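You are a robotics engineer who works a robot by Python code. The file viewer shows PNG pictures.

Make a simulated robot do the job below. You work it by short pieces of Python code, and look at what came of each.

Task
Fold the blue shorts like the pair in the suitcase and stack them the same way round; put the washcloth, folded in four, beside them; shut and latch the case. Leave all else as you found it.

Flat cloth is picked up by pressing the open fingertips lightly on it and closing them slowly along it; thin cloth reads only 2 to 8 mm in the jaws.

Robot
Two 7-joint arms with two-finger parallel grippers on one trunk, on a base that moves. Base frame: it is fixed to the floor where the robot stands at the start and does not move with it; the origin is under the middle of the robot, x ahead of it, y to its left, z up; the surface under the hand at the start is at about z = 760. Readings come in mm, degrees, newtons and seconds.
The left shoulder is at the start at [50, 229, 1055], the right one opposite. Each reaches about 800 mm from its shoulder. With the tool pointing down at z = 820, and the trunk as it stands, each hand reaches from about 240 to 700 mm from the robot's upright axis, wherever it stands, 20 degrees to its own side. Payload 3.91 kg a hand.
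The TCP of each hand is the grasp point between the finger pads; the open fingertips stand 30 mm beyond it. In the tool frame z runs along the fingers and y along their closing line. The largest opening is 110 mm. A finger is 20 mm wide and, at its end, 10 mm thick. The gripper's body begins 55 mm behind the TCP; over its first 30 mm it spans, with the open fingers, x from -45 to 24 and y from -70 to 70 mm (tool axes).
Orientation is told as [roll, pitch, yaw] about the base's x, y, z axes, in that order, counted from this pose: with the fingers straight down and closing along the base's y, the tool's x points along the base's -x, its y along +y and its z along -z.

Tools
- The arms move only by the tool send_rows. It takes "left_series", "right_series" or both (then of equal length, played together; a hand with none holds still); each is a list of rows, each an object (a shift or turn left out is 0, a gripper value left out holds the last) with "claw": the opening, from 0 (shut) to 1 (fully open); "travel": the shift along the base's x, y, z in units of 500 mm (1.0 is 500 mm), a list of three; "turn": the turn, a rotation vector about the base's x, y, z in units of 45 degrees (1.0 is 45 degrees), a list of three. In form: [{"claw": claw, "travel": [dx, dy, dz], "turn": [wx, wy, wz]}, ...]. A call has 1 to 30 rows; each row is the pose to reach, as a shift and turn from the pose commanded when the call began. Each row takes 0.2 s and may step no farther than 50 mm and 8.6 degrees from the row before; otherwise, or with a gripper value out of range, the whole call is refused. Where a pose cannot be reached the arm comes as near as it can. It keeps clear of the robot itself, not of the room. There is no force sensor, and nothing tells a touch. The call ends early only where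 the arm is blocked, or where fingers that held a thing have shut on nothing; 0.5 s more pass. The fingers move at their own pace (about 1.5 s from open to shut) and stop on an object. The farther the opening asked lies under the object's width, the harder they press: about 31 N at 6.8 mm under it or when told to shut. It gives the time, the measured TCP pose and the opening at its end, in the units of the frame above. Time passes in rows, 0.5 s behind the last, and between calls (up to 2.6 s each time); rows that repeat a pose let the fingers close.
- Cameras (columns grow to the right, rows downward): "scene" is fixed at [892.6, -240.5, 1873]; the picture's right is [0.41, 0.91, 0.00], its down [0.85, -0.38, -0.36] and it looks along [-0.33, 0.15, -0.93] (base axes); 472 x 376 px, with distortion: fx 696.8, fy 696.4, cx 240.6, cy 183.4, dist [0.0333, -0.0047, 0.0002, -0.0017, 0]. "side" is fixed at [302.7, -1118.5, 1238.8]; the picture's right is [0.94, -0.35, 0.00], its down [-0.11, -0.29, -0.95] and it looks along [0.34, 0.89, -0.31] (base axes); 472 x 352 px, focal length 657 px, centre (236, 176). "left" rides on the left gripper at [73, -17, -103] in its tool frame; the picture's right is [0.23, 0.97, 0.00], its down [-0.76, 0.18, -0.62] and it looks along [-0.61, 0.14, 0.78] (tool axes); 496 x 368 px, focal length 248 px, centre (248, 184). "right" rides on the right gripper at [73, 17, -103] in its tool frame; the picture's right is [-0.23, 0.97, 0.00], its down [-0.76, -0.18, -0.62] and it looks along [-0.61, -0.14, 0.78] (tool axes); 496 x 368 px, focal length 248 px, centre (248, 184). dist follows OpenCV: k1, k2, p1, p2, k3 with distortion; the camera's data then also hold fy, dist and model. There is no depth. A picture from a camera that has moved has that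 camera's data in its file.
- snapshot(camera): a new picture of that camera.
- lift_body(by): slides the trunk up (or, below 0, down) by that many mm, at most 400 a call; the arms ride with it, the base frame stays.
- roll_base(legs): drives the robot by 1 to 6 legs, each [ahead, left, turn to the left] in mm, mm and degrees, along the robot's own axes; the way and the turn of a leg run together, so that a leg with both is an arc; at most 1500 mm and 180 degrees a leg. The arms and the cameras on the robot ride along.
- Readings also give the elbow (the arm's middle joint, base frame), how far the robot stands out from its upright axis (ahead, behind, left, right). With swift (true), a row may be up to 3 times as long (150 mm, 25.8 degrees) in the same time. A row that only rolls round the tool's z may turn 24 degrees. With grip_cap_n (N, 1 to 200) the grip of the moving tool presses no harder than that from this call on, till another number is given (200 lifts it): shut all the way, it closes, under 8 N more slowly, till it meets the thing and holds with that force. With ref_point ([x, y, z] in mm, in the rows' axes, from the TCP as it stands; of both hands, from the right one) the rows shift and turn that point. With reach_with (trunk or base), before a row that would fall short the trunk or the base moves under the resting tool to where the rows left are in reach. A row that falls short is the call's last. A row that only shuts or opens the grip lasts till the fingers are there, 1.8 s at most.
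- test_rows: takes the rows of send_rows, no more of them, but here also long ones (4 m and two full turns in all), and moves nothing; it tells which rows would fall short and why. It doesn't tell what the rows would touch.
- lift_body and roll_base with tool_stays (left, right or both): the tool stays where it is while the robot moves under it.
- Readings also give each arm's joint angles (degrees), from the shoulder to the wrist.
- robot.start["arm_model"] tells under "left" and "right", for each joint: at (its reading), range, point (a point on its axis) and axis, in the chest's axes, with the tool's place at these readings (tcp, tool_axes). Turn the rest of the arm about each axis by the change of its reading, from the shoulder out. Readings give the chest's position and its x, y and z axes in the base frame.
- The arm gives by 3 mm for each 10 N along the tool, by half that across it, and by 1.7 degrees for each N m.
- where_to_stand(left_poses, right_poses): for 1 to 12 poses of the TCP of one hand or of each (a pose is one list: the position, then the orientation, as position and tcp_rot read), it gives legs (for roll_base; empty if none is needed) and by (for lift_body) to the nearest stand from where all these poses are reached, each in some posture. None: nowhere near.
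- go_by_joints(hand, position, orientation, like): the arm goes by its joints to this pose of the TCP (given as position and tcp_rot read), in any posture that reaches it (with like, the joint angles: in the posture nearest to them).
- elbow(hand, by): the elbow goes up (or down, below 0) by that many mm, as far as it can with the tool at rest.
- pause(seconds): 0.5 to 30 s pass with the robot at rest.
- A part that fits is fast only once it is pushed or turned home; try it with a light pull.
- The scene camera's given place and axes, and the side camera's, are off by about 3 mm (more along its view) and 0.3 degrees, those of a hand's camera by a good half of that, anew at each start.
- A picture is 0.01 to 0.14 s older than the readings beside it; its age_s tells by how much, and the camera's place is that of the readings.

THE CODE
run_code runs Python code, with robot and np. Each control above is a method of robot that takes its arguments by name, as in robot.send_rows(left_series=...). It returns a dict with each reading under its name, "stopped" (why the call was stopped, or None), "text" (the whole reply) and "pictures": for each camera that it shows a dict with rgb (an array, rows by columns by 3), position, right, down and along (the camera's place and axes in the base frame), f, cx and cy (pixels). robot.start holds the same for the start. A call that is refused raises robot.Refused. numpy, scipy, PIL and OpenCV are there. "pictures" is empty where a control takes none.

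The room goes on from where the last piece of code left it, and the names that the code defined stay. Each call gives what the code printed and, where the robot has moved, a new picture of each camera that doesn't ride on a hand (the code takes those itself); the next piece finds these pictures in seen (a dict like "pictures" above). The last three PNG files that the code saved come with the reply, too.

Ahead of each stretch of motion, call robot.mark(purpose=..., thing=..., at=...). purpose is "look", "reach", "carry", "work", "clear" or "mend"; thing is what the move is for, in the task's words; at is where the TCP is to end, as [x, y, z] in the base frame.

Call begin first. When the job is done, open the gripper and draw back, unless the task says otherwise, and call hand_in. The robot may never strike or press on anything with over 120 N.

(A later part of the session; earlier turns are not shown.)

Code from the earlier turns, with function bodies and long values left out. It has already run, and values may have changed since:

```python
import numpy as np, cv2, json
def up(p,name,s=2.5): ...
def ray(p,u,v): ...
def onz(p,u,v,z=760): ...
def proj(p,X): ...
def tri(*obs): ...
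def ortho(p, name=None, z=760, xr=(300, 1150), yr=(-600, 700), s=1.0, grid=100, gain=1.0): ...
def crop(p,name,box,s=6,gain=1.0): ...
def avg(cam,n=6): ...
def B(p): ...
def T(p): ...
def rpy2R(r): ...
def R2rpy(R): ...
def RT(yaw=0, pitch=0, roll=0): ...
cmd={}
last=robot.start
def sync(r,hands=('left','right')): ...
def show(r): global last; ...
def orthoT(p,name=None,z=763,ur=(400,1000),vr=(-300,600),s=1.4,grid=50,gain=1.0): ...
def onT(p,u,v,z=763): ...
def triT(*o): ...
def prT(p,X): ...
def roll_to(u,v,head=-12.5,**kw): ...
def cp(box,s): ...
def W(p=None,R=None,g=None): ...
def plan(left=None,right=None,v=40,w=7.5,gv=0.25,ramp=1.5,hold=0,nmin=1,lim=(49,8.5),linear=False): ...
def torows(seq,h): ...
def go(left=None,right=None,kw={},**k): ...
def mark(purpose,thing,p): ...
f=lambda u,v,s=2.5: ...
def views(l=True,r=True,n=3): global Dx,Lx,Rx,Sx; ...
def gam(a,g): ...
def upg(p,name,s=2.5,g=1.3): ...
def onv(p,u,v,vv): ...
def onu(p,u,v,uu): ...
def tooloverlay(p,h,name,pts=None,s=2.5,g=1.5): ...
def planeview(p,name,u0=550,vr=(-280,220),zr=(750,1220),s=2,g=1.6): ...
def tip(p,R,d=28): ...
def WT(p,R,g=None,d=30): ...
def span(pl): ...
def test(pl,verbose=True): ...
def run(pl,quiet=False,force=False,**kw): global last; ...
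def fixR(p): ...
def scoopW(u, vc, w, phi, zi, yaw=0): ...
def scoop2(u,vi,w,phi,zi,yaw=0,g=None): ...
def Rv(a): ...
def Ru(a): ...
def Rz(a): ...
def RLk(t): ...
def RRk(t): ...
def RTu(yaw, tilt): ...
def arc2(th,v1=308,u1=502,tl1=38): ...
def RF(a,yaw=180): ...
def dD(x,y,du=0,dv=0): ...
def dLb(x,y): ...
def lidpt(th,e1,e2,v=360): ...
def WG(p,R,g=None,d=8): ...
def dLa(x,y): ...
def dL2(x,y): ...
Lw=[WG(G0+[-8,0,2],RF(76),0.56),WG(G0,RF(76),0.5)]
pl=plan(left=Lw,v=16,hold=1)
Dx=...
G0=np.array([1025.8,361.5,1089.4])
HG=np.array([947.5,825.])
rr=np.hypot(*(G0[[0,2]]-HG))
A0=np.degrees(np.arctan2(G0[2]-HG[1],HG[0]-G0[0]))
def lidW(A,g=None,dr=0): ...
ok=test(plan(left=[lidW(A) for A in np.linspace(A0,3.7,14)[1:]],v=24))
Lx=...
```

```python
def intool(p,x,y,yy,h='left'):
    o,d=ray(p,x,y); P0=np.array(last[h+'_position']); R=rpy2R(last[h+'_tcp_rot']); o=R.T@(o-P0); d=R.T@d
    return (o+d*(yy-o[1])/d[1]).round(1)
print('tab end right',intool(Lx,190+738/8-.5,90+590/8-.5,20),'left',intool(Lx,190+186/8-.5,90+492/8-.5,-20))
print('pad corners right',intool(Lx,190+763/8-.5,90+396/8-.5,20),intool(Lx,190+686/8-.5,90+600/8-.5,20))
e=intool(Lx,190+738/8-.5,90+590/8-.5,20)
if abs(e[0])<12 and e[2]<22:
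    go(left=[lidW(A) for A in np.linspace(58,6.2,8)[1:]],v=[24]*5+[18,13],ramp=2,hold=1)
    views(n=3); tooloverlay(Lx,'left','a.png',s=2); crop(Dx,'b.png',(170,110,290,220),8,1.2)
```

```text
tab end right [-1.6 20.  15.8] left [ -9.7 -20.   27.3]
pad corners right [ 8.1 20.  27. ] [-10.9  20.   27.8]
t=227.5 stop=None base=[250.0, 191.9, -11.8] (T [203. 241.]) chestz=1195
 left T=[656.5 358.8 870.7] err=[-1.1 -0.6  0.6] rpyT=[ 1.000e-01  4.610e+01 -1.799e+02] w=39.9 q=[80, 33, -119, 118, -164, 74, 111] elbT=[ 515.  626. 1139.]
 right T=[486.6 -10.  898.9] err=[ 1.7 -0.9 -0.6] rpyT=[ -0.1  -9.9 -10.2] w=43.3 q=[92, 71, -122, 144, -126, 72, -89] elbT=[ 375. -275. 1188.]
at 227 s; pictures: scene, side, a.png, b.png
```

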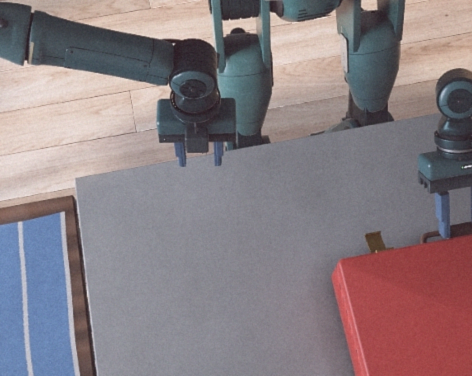

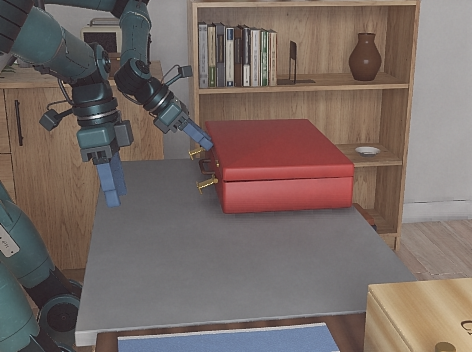

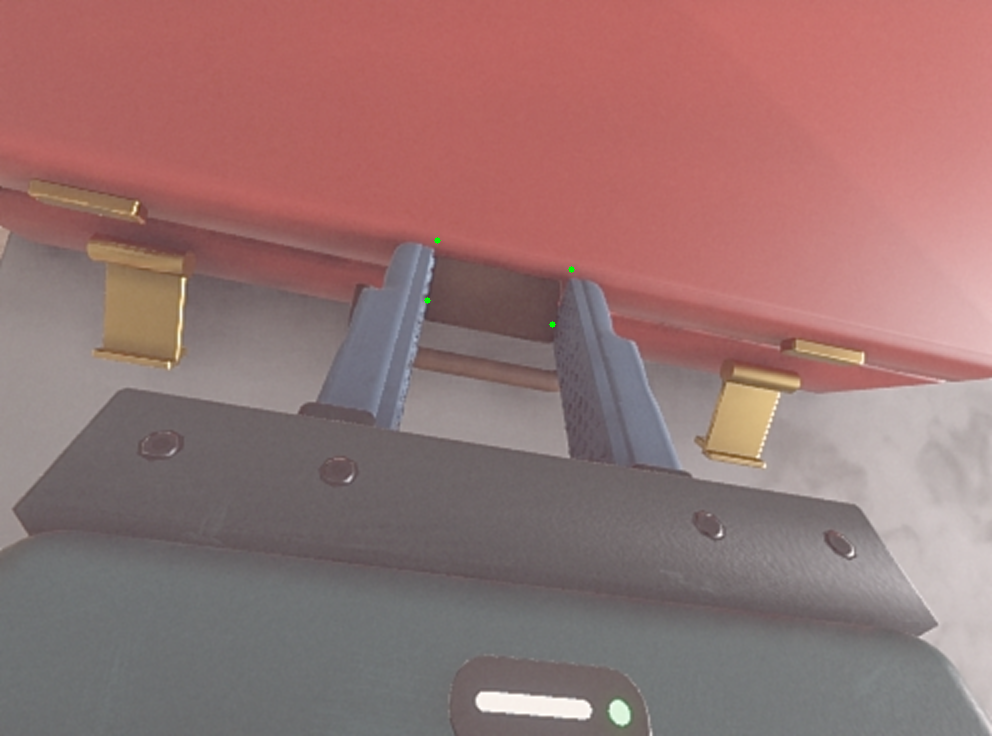

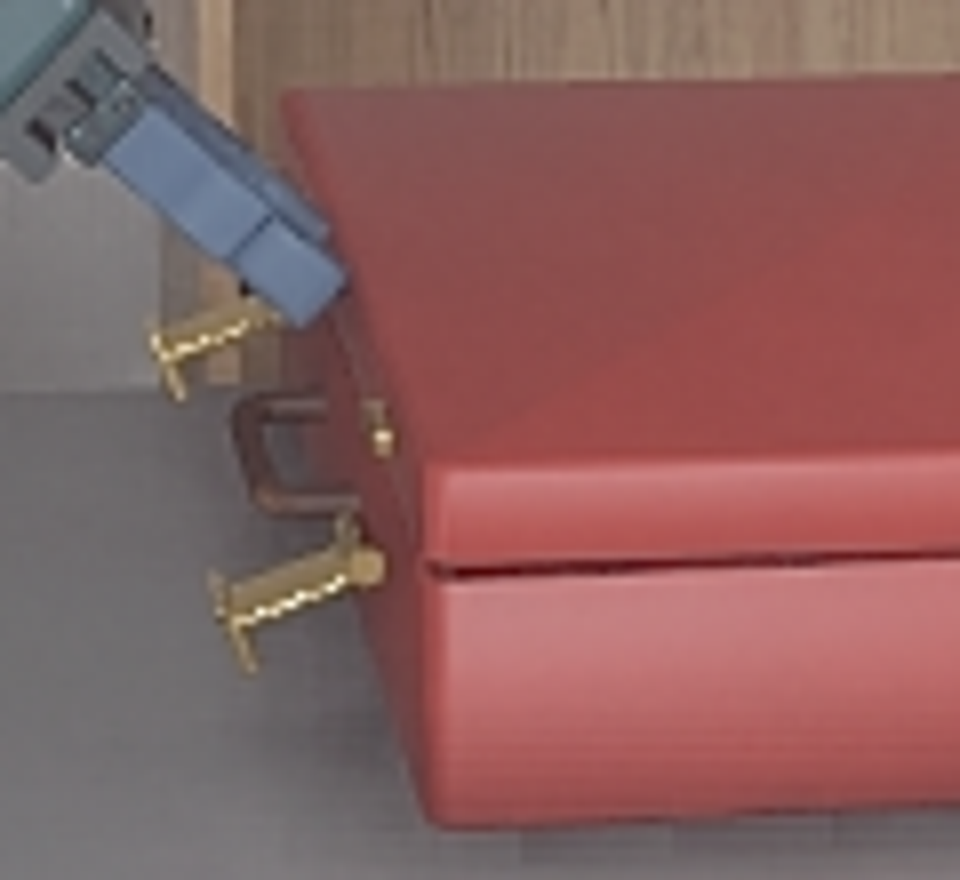

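```python
w1=lidW(4.8,0.0,dr=0.5); w2=lidW(4.8,0.47,dr=1.5)
go(left=[w1],v=6,ramp=0.5)
mark('clear','lid of the case',w2['p']); go(left=[w2],gv=0.5,ramp=0.5,hold=1)
views(n=6); tooloverlay(Lx,'left','a.png',s=2); crop(Dx,'b.png',(180,130,260,220),11,1.2); crop(Sx,'c.png',(320,210,472,300),6,1.4)
L_sh,S_sh,D_sh=Lx,Sx,Dx
```

```text
t=228.2 stop=None base=[249.9, 191.9, -11.8] (T [202. 241.]) chestz=1196
 left T=[656.  358.8 867.6] err=[-0.6 -0.5  4. ] rpyT=[ 1.000e-01  4.620e+01 -1.799e+02] w=39.9 q=[80, 33, -120, 118, -165, 74, 112] elbT=[ 515.  624. 1140.]
 right T=[486.3 -10.2 898.9] err=[ 1.5 -1.1 -0.6] rpyT=[ -0.1 -10.  -10.2] w=43.3 q=[92, 71, -122, 144, -126, 72, -89] elbT=[ 375. -275. 1188.]
t=229.1 stop=None base=[250.0, 191.9, -11.8] (T [203. 241.]) chestz=1195
 left T=[655.8 358.9 864.7] err=[ 0.2 -0.4  1. ] rpyT=[ -0.2  45.2 179.9] w=52.1 q=[80, 33, -120, 118, -164, 74, 111] elbT=[ 516.  625. 1140.]
 right T=[486.7 -10.1 898.9] err=[ 1.9 -1.  -0.6] rpyT=[ -0.1  -9.9 -10.2] w=43.3 q=[92, 71, -122, 144, -126, 72, -89] elbT=[ 375. -275. 1188.]
at 229 s; pictures: scene, side, a.png, b.png, c.png
```

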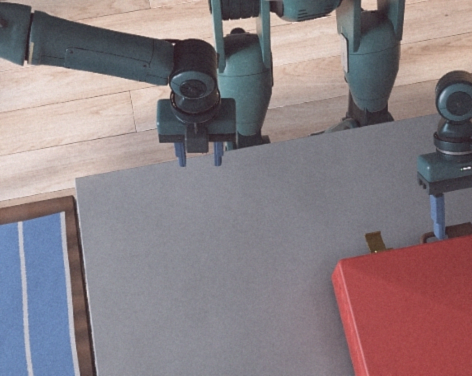

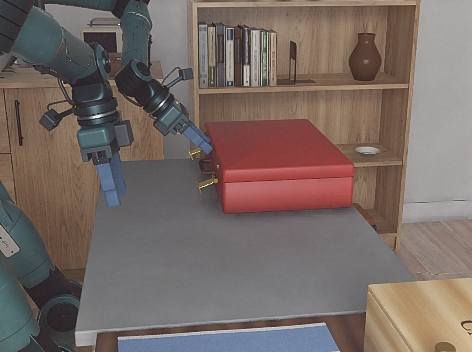

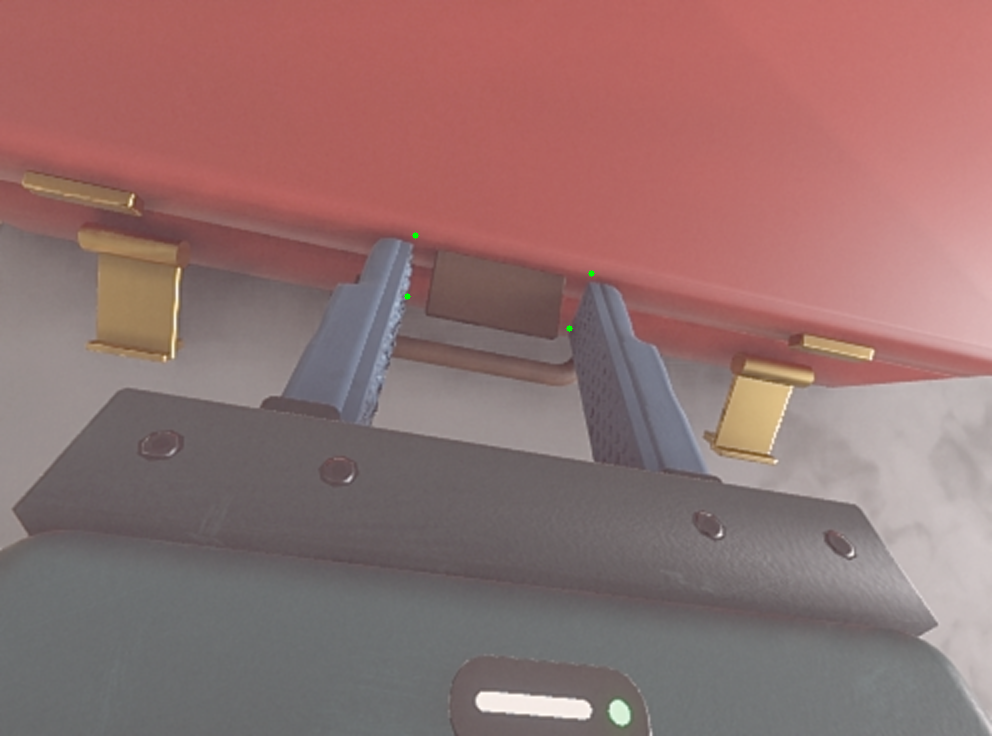

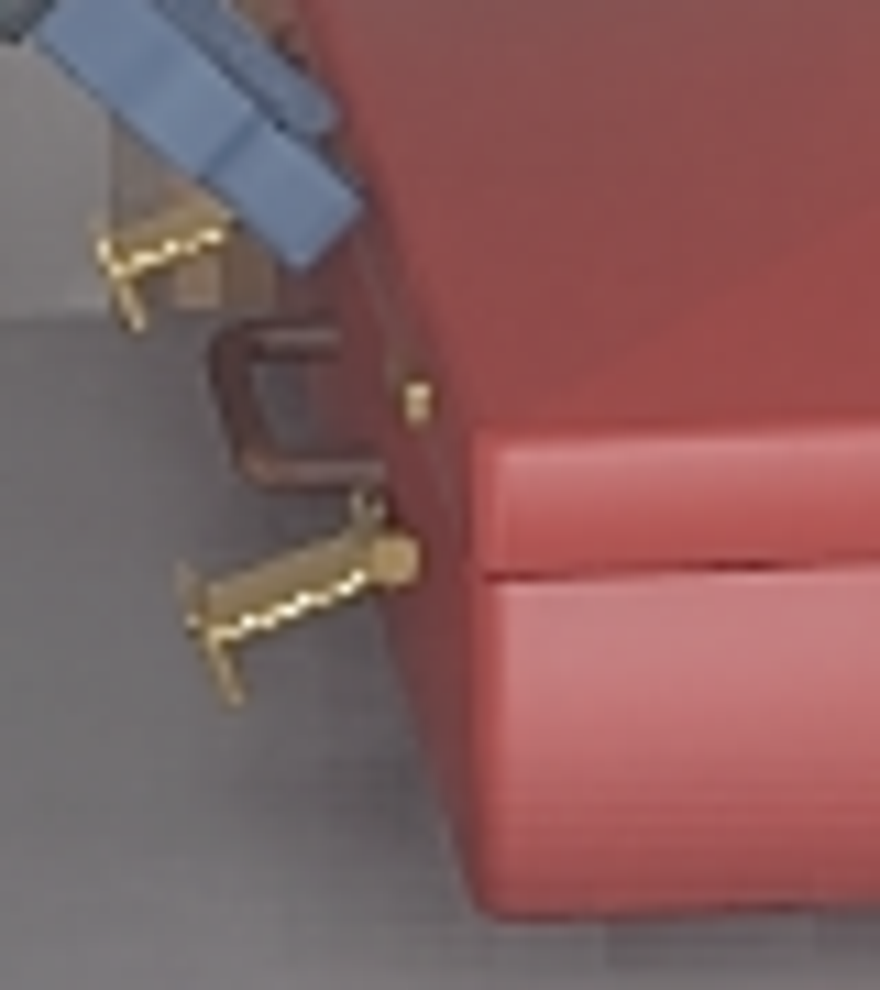

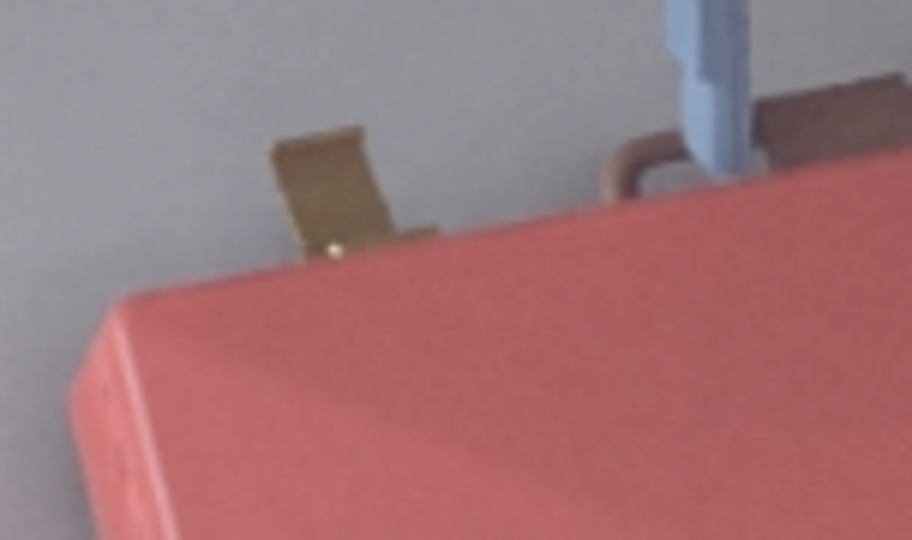

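```python
crop(Lx,'a.png',(335,155,455,245),9,1.1); crop(Lx,'b.png',(0,75,120,195),8,1.1)
P0=np.array(last['left_position']); R=rpy2R(last['left_tcp_rot']); w=last['left_gripper_width']/2
for x in (10,-10):
    print(x,T(P0+R@np.array([x,w+8,30])).round(1),((proj(Dx,P0+R@np.array([x,w+8,30]))+.5-[180,130])*11).round())
def dD(x,y,du=0,dv=0): return (D_sh,180+x/11-.5+du,130+y/11-.5+dv)
def dL(x,y): return (L_sh,x/2-.5,y/2-.5)
for du,dv in ((0,4.5),):
    print('barrel R end',triT(dL(811,378),dD(395,560,du,dv)))
    print('plate tip R',triT(dL(772,454),dD(213,640,du,dv)))
    print('catch R end',triT(dL(872,354),dD(418,403,du,dv)))
    print('left plate tip R',triT(dL(174,356),dD(120,272,du,dv)))
    for nm,(x,y) in dict(barrel=(395,560),tip=(213,640),lip=(237,700),hook=(200,615),catch=(418,403)).items():
        print(nm,onv(*dD(x,y,du,dv),228))
```

```text
10 [684.1 324.9 850.6] [376. 237.]
-10 [670.  325.  836.4] [305. 310.]
barrel R end (array([675.7, 222.1, 808.9]), [0.0, 0.0])
plate tip R (array([642.7, 224.9, 794. ]), [0.6, 0.6])
catch R end (array([680.9, 224.5, 838.3]), [0.5, 0.5])
left plate tip R (array([642.8, 465.1, 793.7]), [0.9, 0.9])
barrel [676. 228. 807.]
tip [642. 228. 793.]
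lip [647. 228. 781.]
hook [640. 228. 798.]
catch [681. 228. 837.]
at 229 s; pictures: a.png, b.png
```

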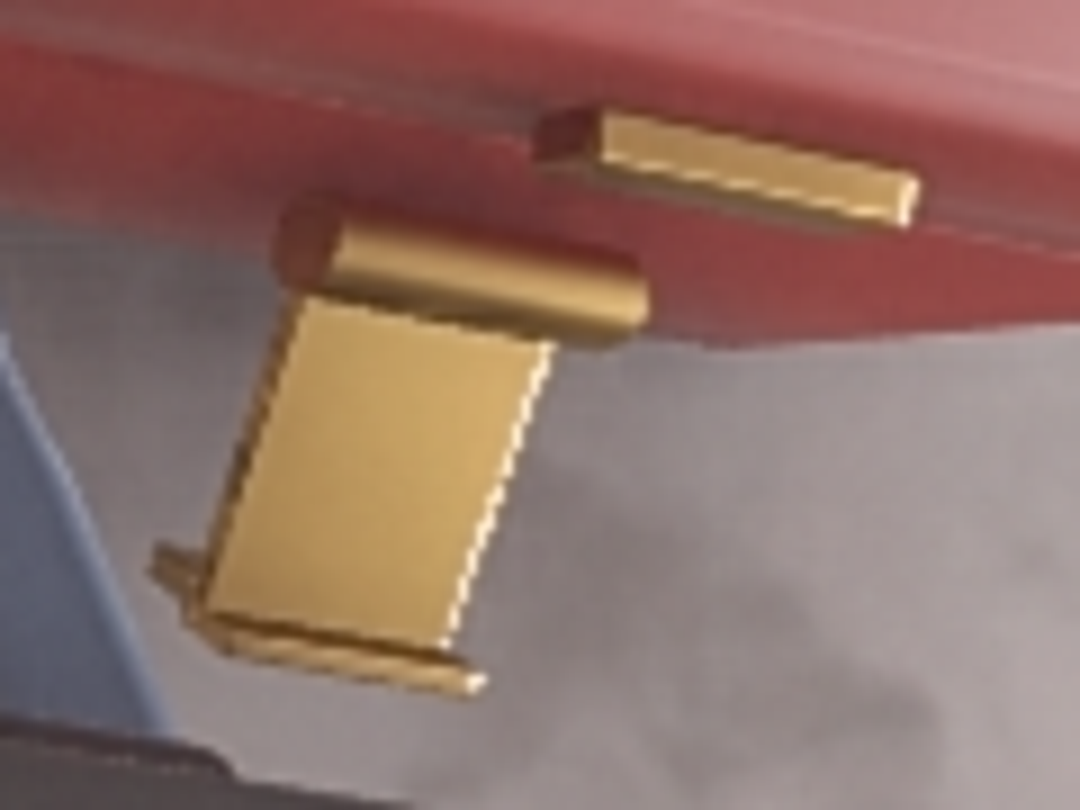

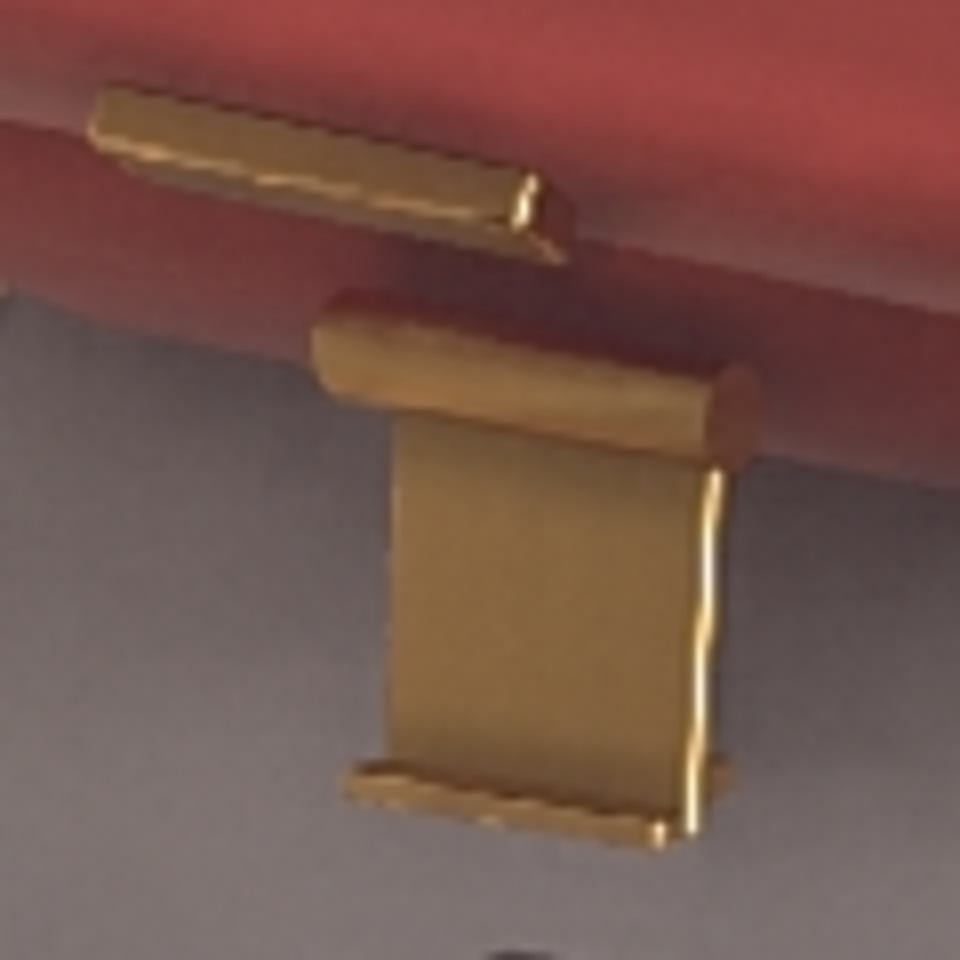

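```python
LH=np.array([676.5,810.])
def latchP(ph,v,r=35.3,o=6.5,H=None):   # ph: plate's angle above the outward horizontal; o: offset out along the lip
    H=LH if H is None else H
    a=np.radians(ph); q=H+r*np.array([-np.cos(a),np.sin(a)])+o*np.array([-np.sin(a),-np.cos(a)]); return np.array([q[0],v,q[1]])
print(latchP(-24,238.5),latchP(90,238.5))
aa=42
back=np.array([-np.sin(np.radians(aa)),0,np.cos(np.radians(aa))])
Lw=[WG((648,352,868),RF(44),0.45,d=6),WG((622,290,848),RF(aa),0.42,d=6),WG(latchP(-24,238.5)+24*back,RF(aa),0.4,d=6)]
ok=test(plan(left=Lw+[WG(latchP(p,238.5),RF(aa),d=6) for p in (-24,0,30,60,90)],v=25))
if ok:
    mark('reach','right latch',Lw[-1]['p']); go(left=Lw,v=[22,30,24],hold=1)
    views(n=5); tooloverlay(Lx,'left','a.png',s=2,pts=[latchP(-24,225.5,36.5,0),latchP(-24,251.5,36.5,0),(676.5,223.5,810),(676.5,253.5,810)]); crop(Dx,'b.png',(170,140,250,220),11,1.2)
```

```text
[646.89563353 238.5        789.70415102] [670.  238.5 845.3]
rows 12 every row is in reach
t=231.1 stop=None base=[250.0, 191.9, -11.8] (T [203. 241.]) chestz=1196
 left T=[614.7 237.5 825.8] err=[-0.1 -1.   0.4] rpyT=[ -0.3  42.1 179.9] w=46.0 q=[71, 10, -116, 105, -158, 84, 115] elbT=[ 541.  507. 1087.]
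 right T=[486.7 -10.1 898.9] err=[ 1.9 -1.  -0.6] rpyT=[ -0.1  -9.9 -10.2] w=43.3 q=[92, 71, -122, 144, -126, 72, -89] elbT=[ 375. -275. 1188.]
at 231 s; pictures: scene, side, a.png, b.png
```

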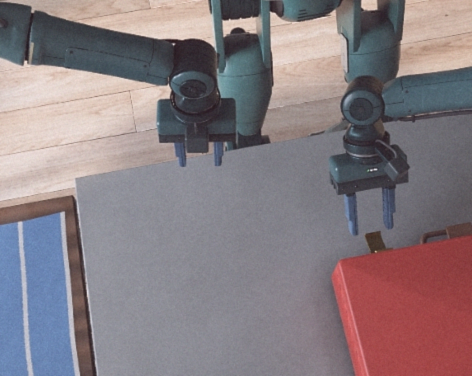

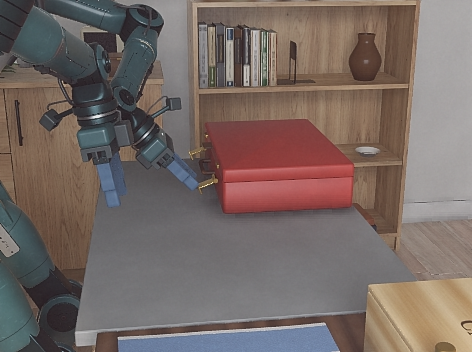

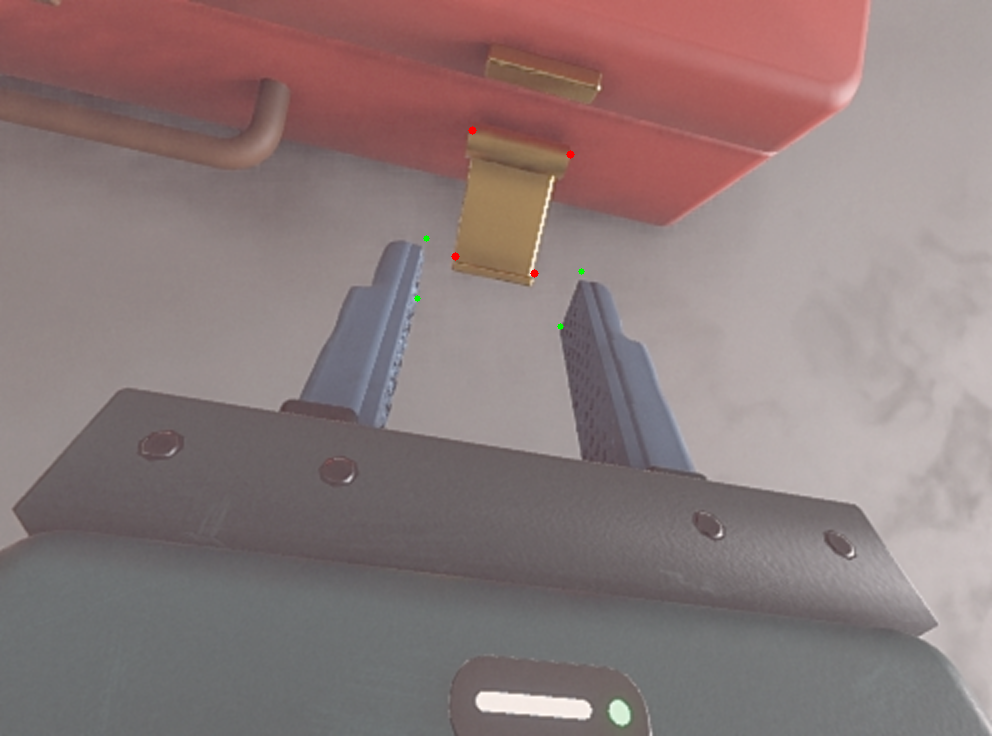

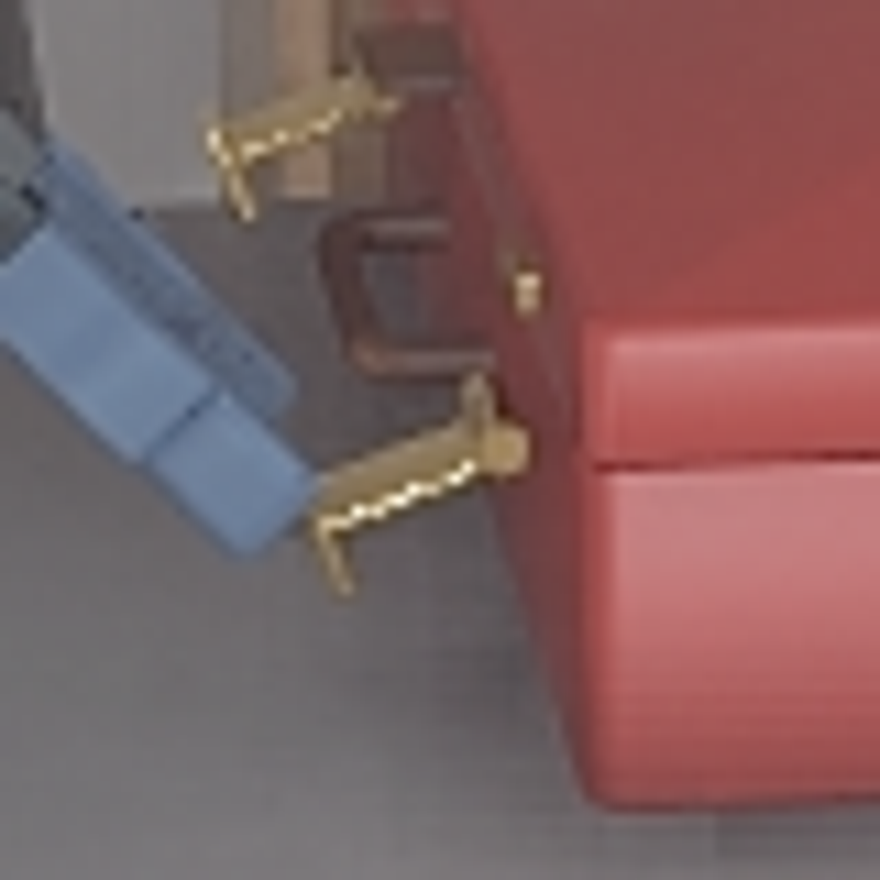

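```python
L_r1,D_r1=Lx,Dx
crop(Lx,'a.png',(205,10,315,155),6,1.1)
P0=np.array(last['left_position']); R=rpy2R(last['left_tcp_rot']); w=last['left_gripper_width']/2
for x in (10,-10):
    print(x,T(P0+R@np.array([x,w+8,30])).round(1),((proj(Dx,P0+R@np.array([x,w+8,30]))+.5-[170,140])*11).round())
def dD(x,y,du=0,dv=0): return (D_r1,170+x/11-.5+du,140+y/11-.5+dv)
def dL(x,y): return (L_r1,x/2-.5,y/2-.5)
def dLs(x,y): return (L_sh,335+x/9-.5,155+y/9-.5)
print('two hand views: barrel R',triT(dL(571,163),dLs(625,300)),'barrel L',triT(dL(468,145),dLs(308,245)))
print(' catch top front R',triT(dL(600,86),dLs(905,225)),'L',triT(dL(488,61),dLs(600,160)))
print(' hook end R',triT(dL(532,283),dLs(480,682)))
for du,dv in ((0.5,3.5),(0,4.5)):
    print('barrel R end',triT(dL(571,163),dD(505,450,du,dv)),'tip',triT(dL(533,276),dD(323,530,du,dv)),'catch',triT(dL(598,88),dD(528,293,du,dv)))
```

```text
10 [642.3 206.6 810.1] [331. 529.]
-10 [627.4 206.6 796.7] [251. 603.]
two hand views: barrel R (array([676. , 222.2, 807.3]), [0.6, 0.6]) barrel L (array([675. , 253.5, 806.1]), [1.2, 1.2])
 catch top front R (array([678.9, 225.5, 839.2]), [0.1, 0.1]) L (array([678.4, 252.6, 839.2]), [0.8, 0.8])
 hook end R (array([639.7, 226.2, 798.4]), [0.7, 0.7])
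barrel R end (array([675.5, 223. , 810. ]), [1.4, 1.4]) tip (array([642.7, 226.1, 795.5]), [0.7, 0.7]) catch (array([680.4, 225.8, 838.9]), [1.6, 1.6])
barrel R end (array([675.3, 222.6, 808.5]), [0.5, 0.5]) tip (array([642.4, 225.7, 793.8]), [0.1, 0.1]) catch (array([680.1, 225.5, 837.5]), [0.6, 0.6])
at 231 s; pictures: a.png
```

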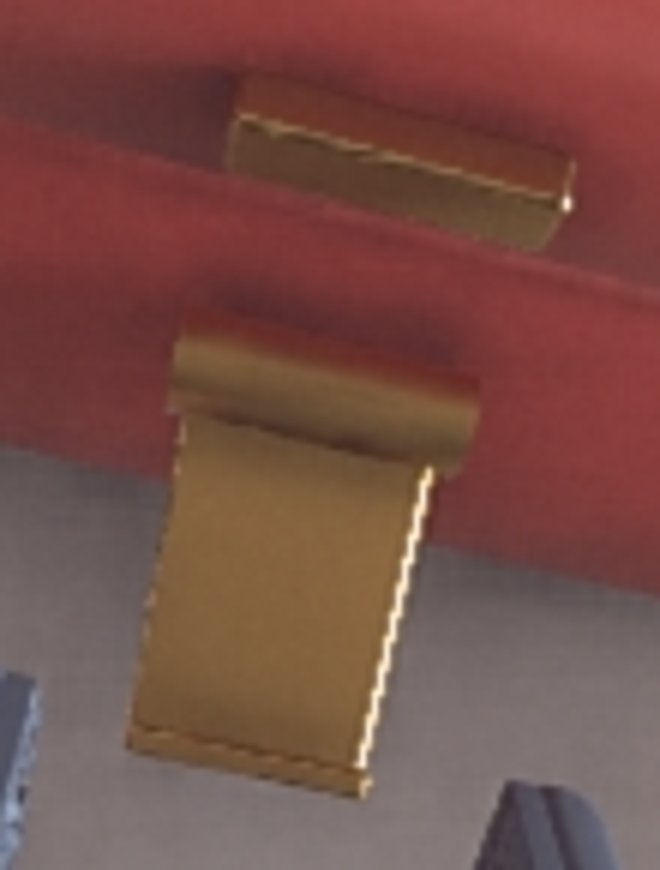

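```python
LH=np.array([675.5,807.6])
def latW(ph,v,g=None,H=None,a=42): return WG(latchP(ph,v,35,6,H),RF(a),g,d=7)
vR=239.2
mark('reach','right latch',latW(-23,vR)['p']); go(left=[latW(-23,vR,0.34)],v=14,ramp=1)
mark('work','right latch',latW(90,vR)['p']); r=go(left=[latW(-23,vR,0.0)],gv=0.34,ramp=0.5,kw=dict(grip_cap_n=10))
Lx=avg('left',3); crop(Lx,'a.png',(190,20,320,190),5,1.1)
if 21<r['left_gripper_width']<30:
    go(left=[latW(p,vR) for p in (-5,15,35,55,72)],v=10,ramp=1,hold=1)
    views(n=4); crop(Lx,'c.png',(190,60,320,220),5,1.1); crop(Dx,'b.png',(170,135,250,215),11,1.2)
```

```text
t=232.1 stop=None base=[250.0, 191.9, -11.8] (T [203. 241.]) chestz=1196
 left T=[629.2 238.9 806. ] err=[-1.  -0.3  0.5] rpyT=[ -0.3  42.  179.8] w=36.9 q=[70, 10, -117, 100, -160, 80, 114] elbT=[ 538.  507. 1079.]
 right T=[486.7 -10.1 898.9] err=[ 1.9 -1.  -0.6] rpyT=[ -0.1  -9.9 -10.2] w=43.3 q=[92, 71, -122, 144, -126, 72, -89] elbT=[ 375. -275. 1188.]
t=233.6 stop=None base=[250.0, 191.9, -11.8] (T [203. 241.]) chestz=1196
 left T=[629.2 239.4 805.9] err=[-1.   0.2  0.4] rpyT=[   0.3   41.9 -179.9] w=25.8 q=[70, 10, -117, 101, -160, 79, 114] elbT=[ 538.  507. 1079.]
 right T=[486.6 -10.  898.9] err=[ 1.7 -0.9 -0.6] rpyT=[ -0.1  -9.9 -10.2] w=43.3 q=[92, 71, -122, 144, -126, 72, -89] elbT=[ 375. -275. 1188.]
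t=235.4 stop=None base=[250.0, 191.9, -11.8] (T [203. 241.]) chestz=1195
 left T=[643.5 238.8 855.7] err=[-0.1 -0.4 -0.4] rpyT=[   0.3   41.6 -179.9] w=25.8 q=[75, 12, -113, 105, -154, 81, 111] elbT=[ 547.  517. 1109.]
 right T=[487.  -10.1 898.8] err=[ 2.2 -1.  -0.7] rpyT=[ -0.1  -9.9 -10.2] w=43.3 q=[92, 71, -122, 144, -126, 72, -89] elbT=[ 375. -275. 1188.]
at 235 s; pictures: scene, side, a.png, c.png, b.png
```

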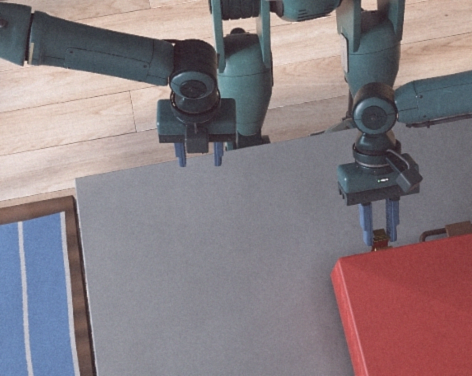

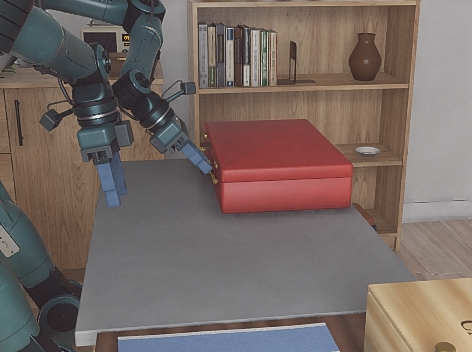

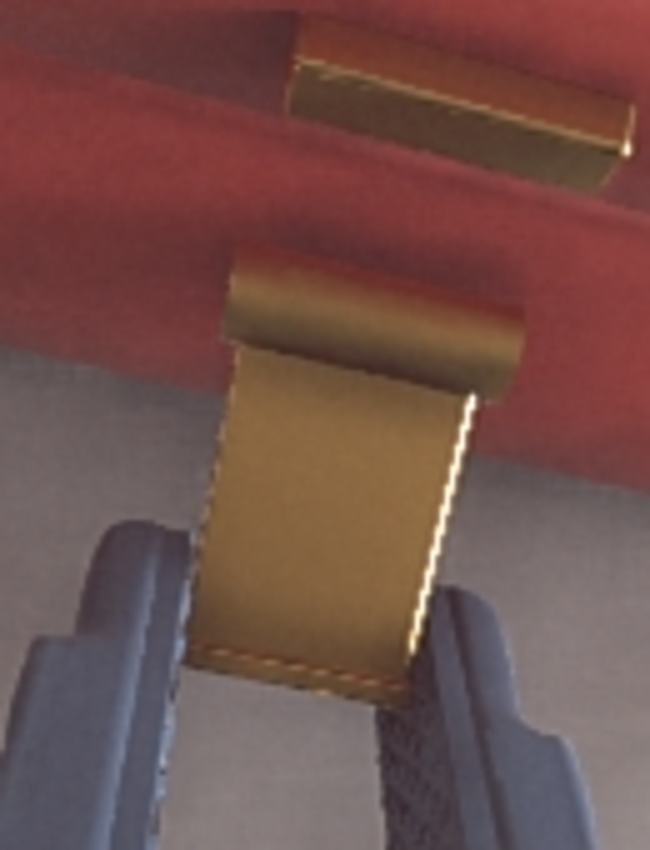

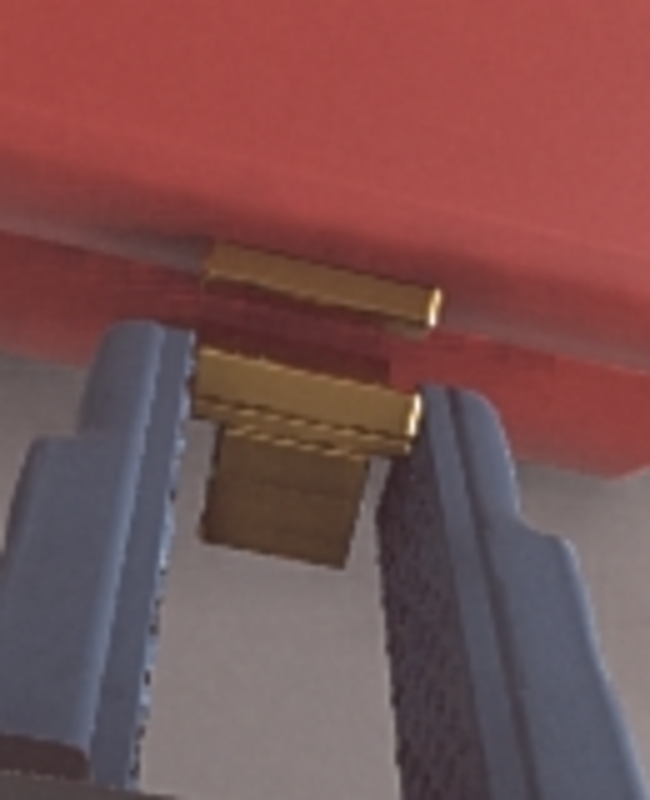

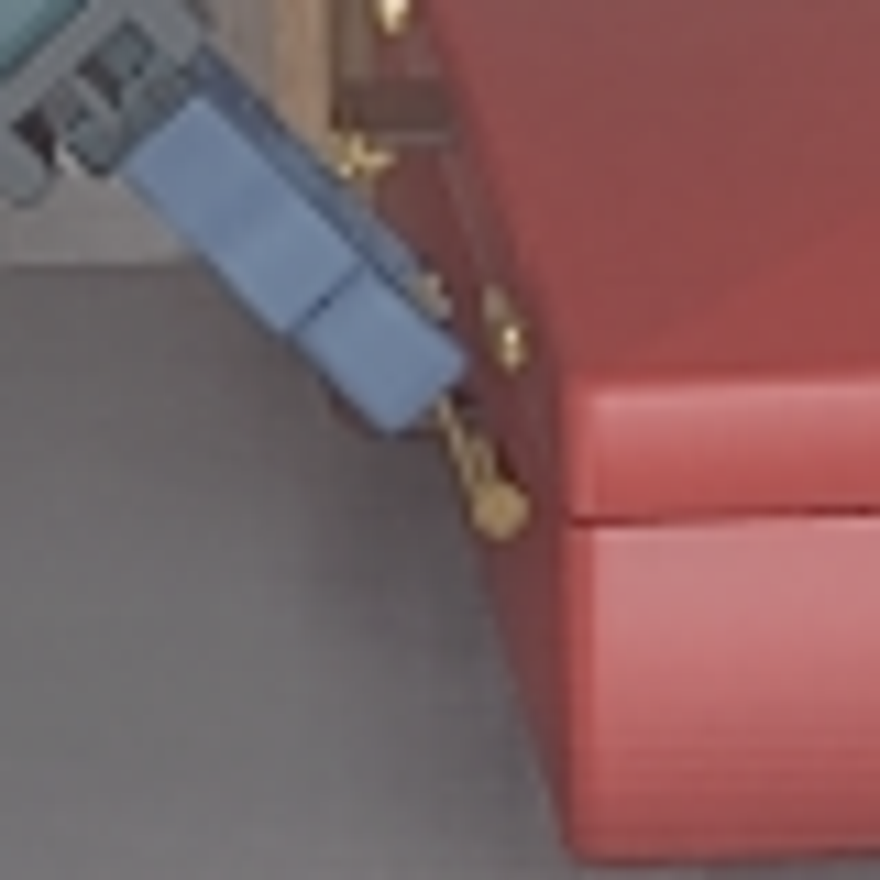

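```python
def dLc(x,y): return (190+x/5-.5,60+y/5-.5)
print('catch front',onT(Lx,*dLc(207,280),839),onT(Lx,*dLc(435,330),839),'back',onT(Lx,*dLc(215,240),839),onT(Lx,*dLc(440,288),839))
print('hook tip R',intool(Lx,*dLc(420,396),12.9),'plate outer R',intool(Lx,*dLc(410,455),12.9),'hook tip L',intool(Lx,*dLc(197,345),-12.9))
P0=np.array(last['left_position']); R=rpy2R(last['left_tcp_rot'])
for q in (intool(Lx,*dLc(420,396),12.9),intool(Lx,*dLc(410,455),12.9)): print(T(P0+R@q).round(1))
print('hook at z',[onT(Lx,*dLc(420,396),z) for z in (842,845)],[onT(Lx,*dLc(410,455),z) for z in (840,843)])
print(T(cmd['left'][0]).round(1), latW(72,vR)['p'].round(1), latW(90,vR)['p'].round(1))
```

```text
catch front [675.3 252.2 839. ] [675.4 224.9 839. ] back [680.1 252.2 839. ] [680.4 225.1 839. ]
hook tip R [ 7.7 12.9 26.3] plate outer R [ 2.5 12.9 21.6] hook tip L [ -0.6 -12.9  43.9]
[666.7 225.8 841.2]
[659.6 225.8 841.3]
hook at z [array([666.4, 226. , 842. ]), array([665.6, 226.7, 845. ])] [array([659.9, 225.6, 840. ]), array([659.2, 226.2, 843. ])]
[643.6 239.2 856.1] [643.6 239.2 856.1] [654.1 239.2 859.7]
at 235 s; pictures: none, as the robot has not moved
```

```python
p0=T(cmd['left'][0]).copy()
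Lw=[W(p0+[6.5,0,1.6]),W(p0+[12.5,0,2.2])]
mark('work','right latch',Lw[-1]['p']); go(left=Lw,v=4.5,ramp=0.7,hold=1,kw=dict(grip_cap_n=16))
views(n=4); crop(Lx,'c.png',(190,60,320,220),5,1.1); crop(Dx,'b.png',(170,135,250,215),11,1.2)
```

```text
t=236.4 stop=None base=[249.9, 191.9, -11.8] (T [202. 241.]) chestz=1195
 left T=[654.5 237.7 858.6] err=[-1.6 -1.5  0.3] rpyT=[   0.5   41.8 -179.6] w=25.8 q=[76, 12, -112, 104, -153, 80, 110] elbT=[ 548.  517. 1111.]
 right T=[486.6 -10.2 898.8] err=[ 1.8 -1.1 -0.7] rpyT=[ -0.1  -9.9 -10.2] w=43.3 q=[92, 71, -122, 144, -126, 72, -89] elbT=[ 375. -275. 1188.]
at 236 s; pictures: scene, side, c.png, b.png
```

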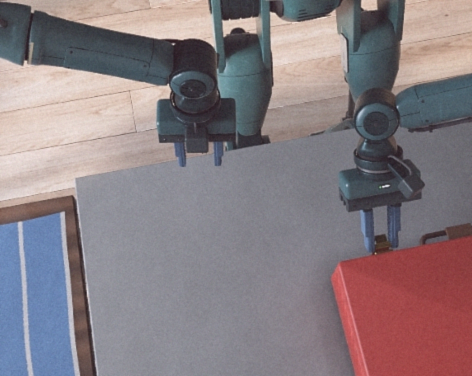

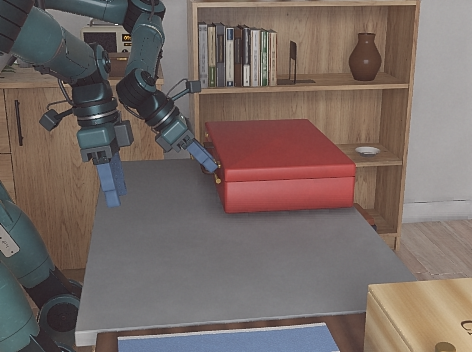

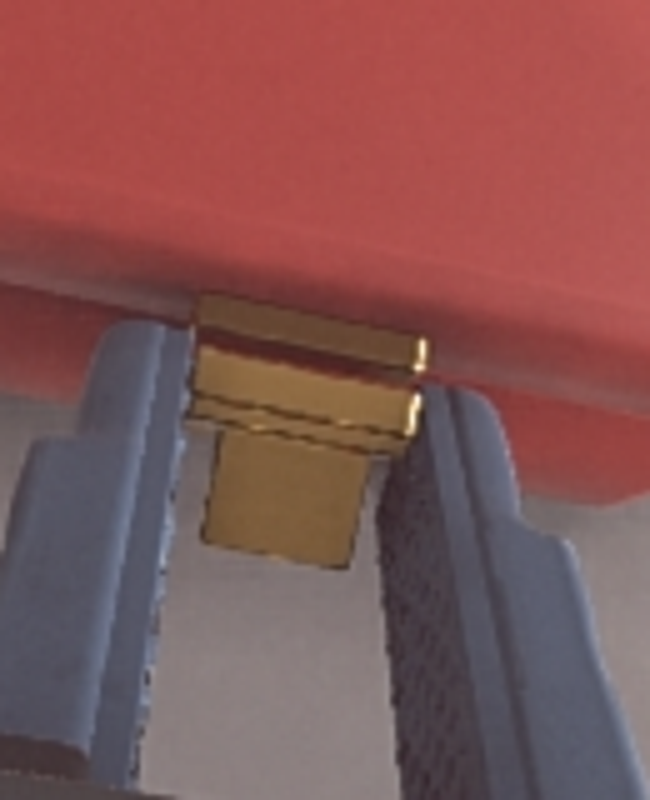

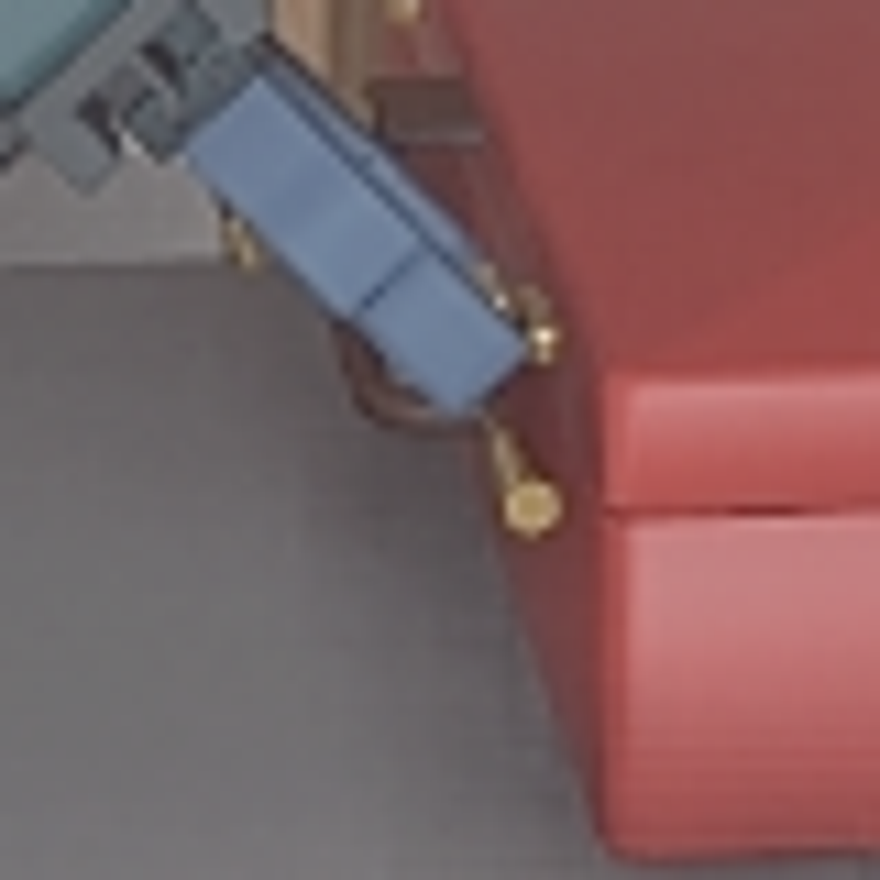

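```python
print('lid corner',onv(Dx,170+612/11-.5+.5,135+372/11-.5+3.7,166))
RH=RT(-90,20,0); print(T(RH[:,2]).round(2),T(RH[:,0]).round(2))
Rw=[WT((620,60,915),RT(-45,8,0),0.55),WT((760,190,900),RH,0.65),WT((785,208,868),RH,0.65),WT((785,208,852),RH,0.65)]
pl=plan(right=Rw,v=[42,40,22,9],hold=1); ok=test(pl)
if ok:
    mark('reach','lid of the case',Rw[-1]['p']); run(pl)
    views(n=2); tooloverlay(fixR(Rx),'right','a.png',s=2)
```

```text
lid corner [690. 166. 853.]
[-0.    0.34 -0.94] [-0.    0.94  0.34]
rows 18 every row is in reach
t=240.1 stop=None base=[249.9, 191.9, -11.8] (T [202. 241.]) chestz=1195
 left T=[654.3 238.  857.2] err=[-1.8 -1.2 -1.1] rpyT=[   0.4   41.7 -179.7] w=25.8 q=[76, 12, -112, 103, -153, 80, 110] elbT=[ 547.  516. 1111.]
 right T=[784.7 197.1 888.4] err=[-0.3 -0.6  8.2] rpyT=[ -0.7  20.3 -90.3] w=71.1 q=[81, 14, -100, 54, -72, 63, -55] elbT=[ 557.  -44. 1144.]
at 240 s; pictures: scene, side, a.png
```

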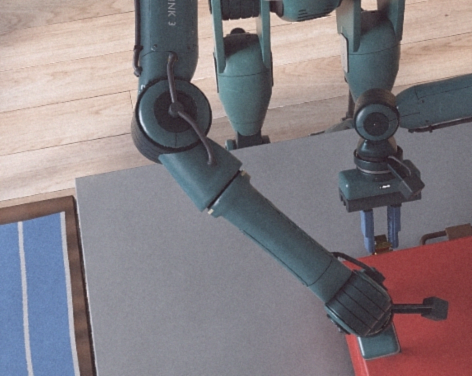

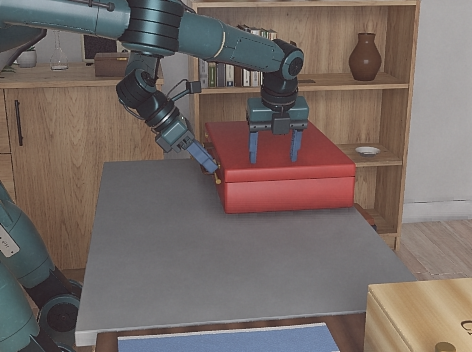

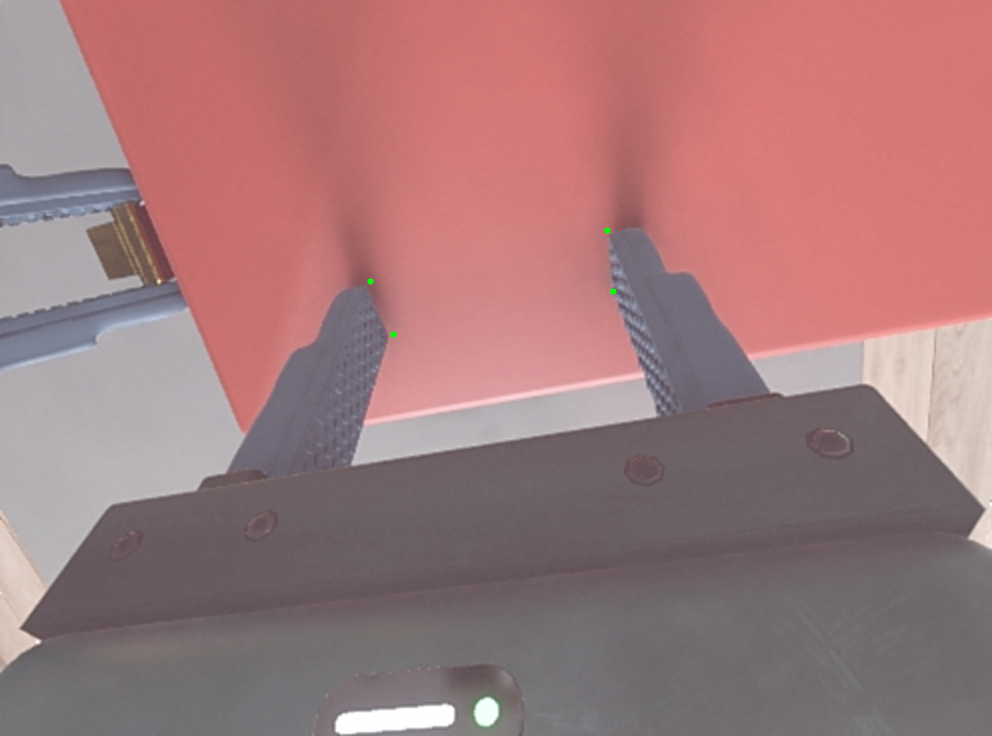

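```python
p0=T(cmd['left'][0]).copy()
Lw=[W(p0+[8,0,-0.6])]
mark('work','right latch',Lw[-1]['p']); go(left=Lw,v=4,ramp=0.7,hold=1)
views(n=4); crop(Lx,'c.png',(190,60,320,220),5,1.1); crop(Dx,'b.png',(170,135,250,215),11,1.2); crop(Rx,'a.png',(0,60,130,200),6,1.1)
```

```text
t=241.3 stop=None base=[250.0, 191.9, -11.8] (T [203. 241.]) chestz=1195
 left T=[656.1 237.8 857.9] err=[-8.  -1.4  0.2] rpyT=[   0.3   41.2 -179.7] w=25.8 q=[76, 12, -112, 103, -152, 79, 109] elbT=[ 548.  517. 1111.]
 right T=[785.5 197.  888.4] err=[ 0.5 -0.8  8.2] rpyT=[ -0.4  20.1 -90.3] w=70.3 q=[81, 14, -100, 54, -73, 63, -55] elbT=[ 557.  -44. 1144.]
at 241 s; pictures: scene, side, c.png, b.png, a.png
```

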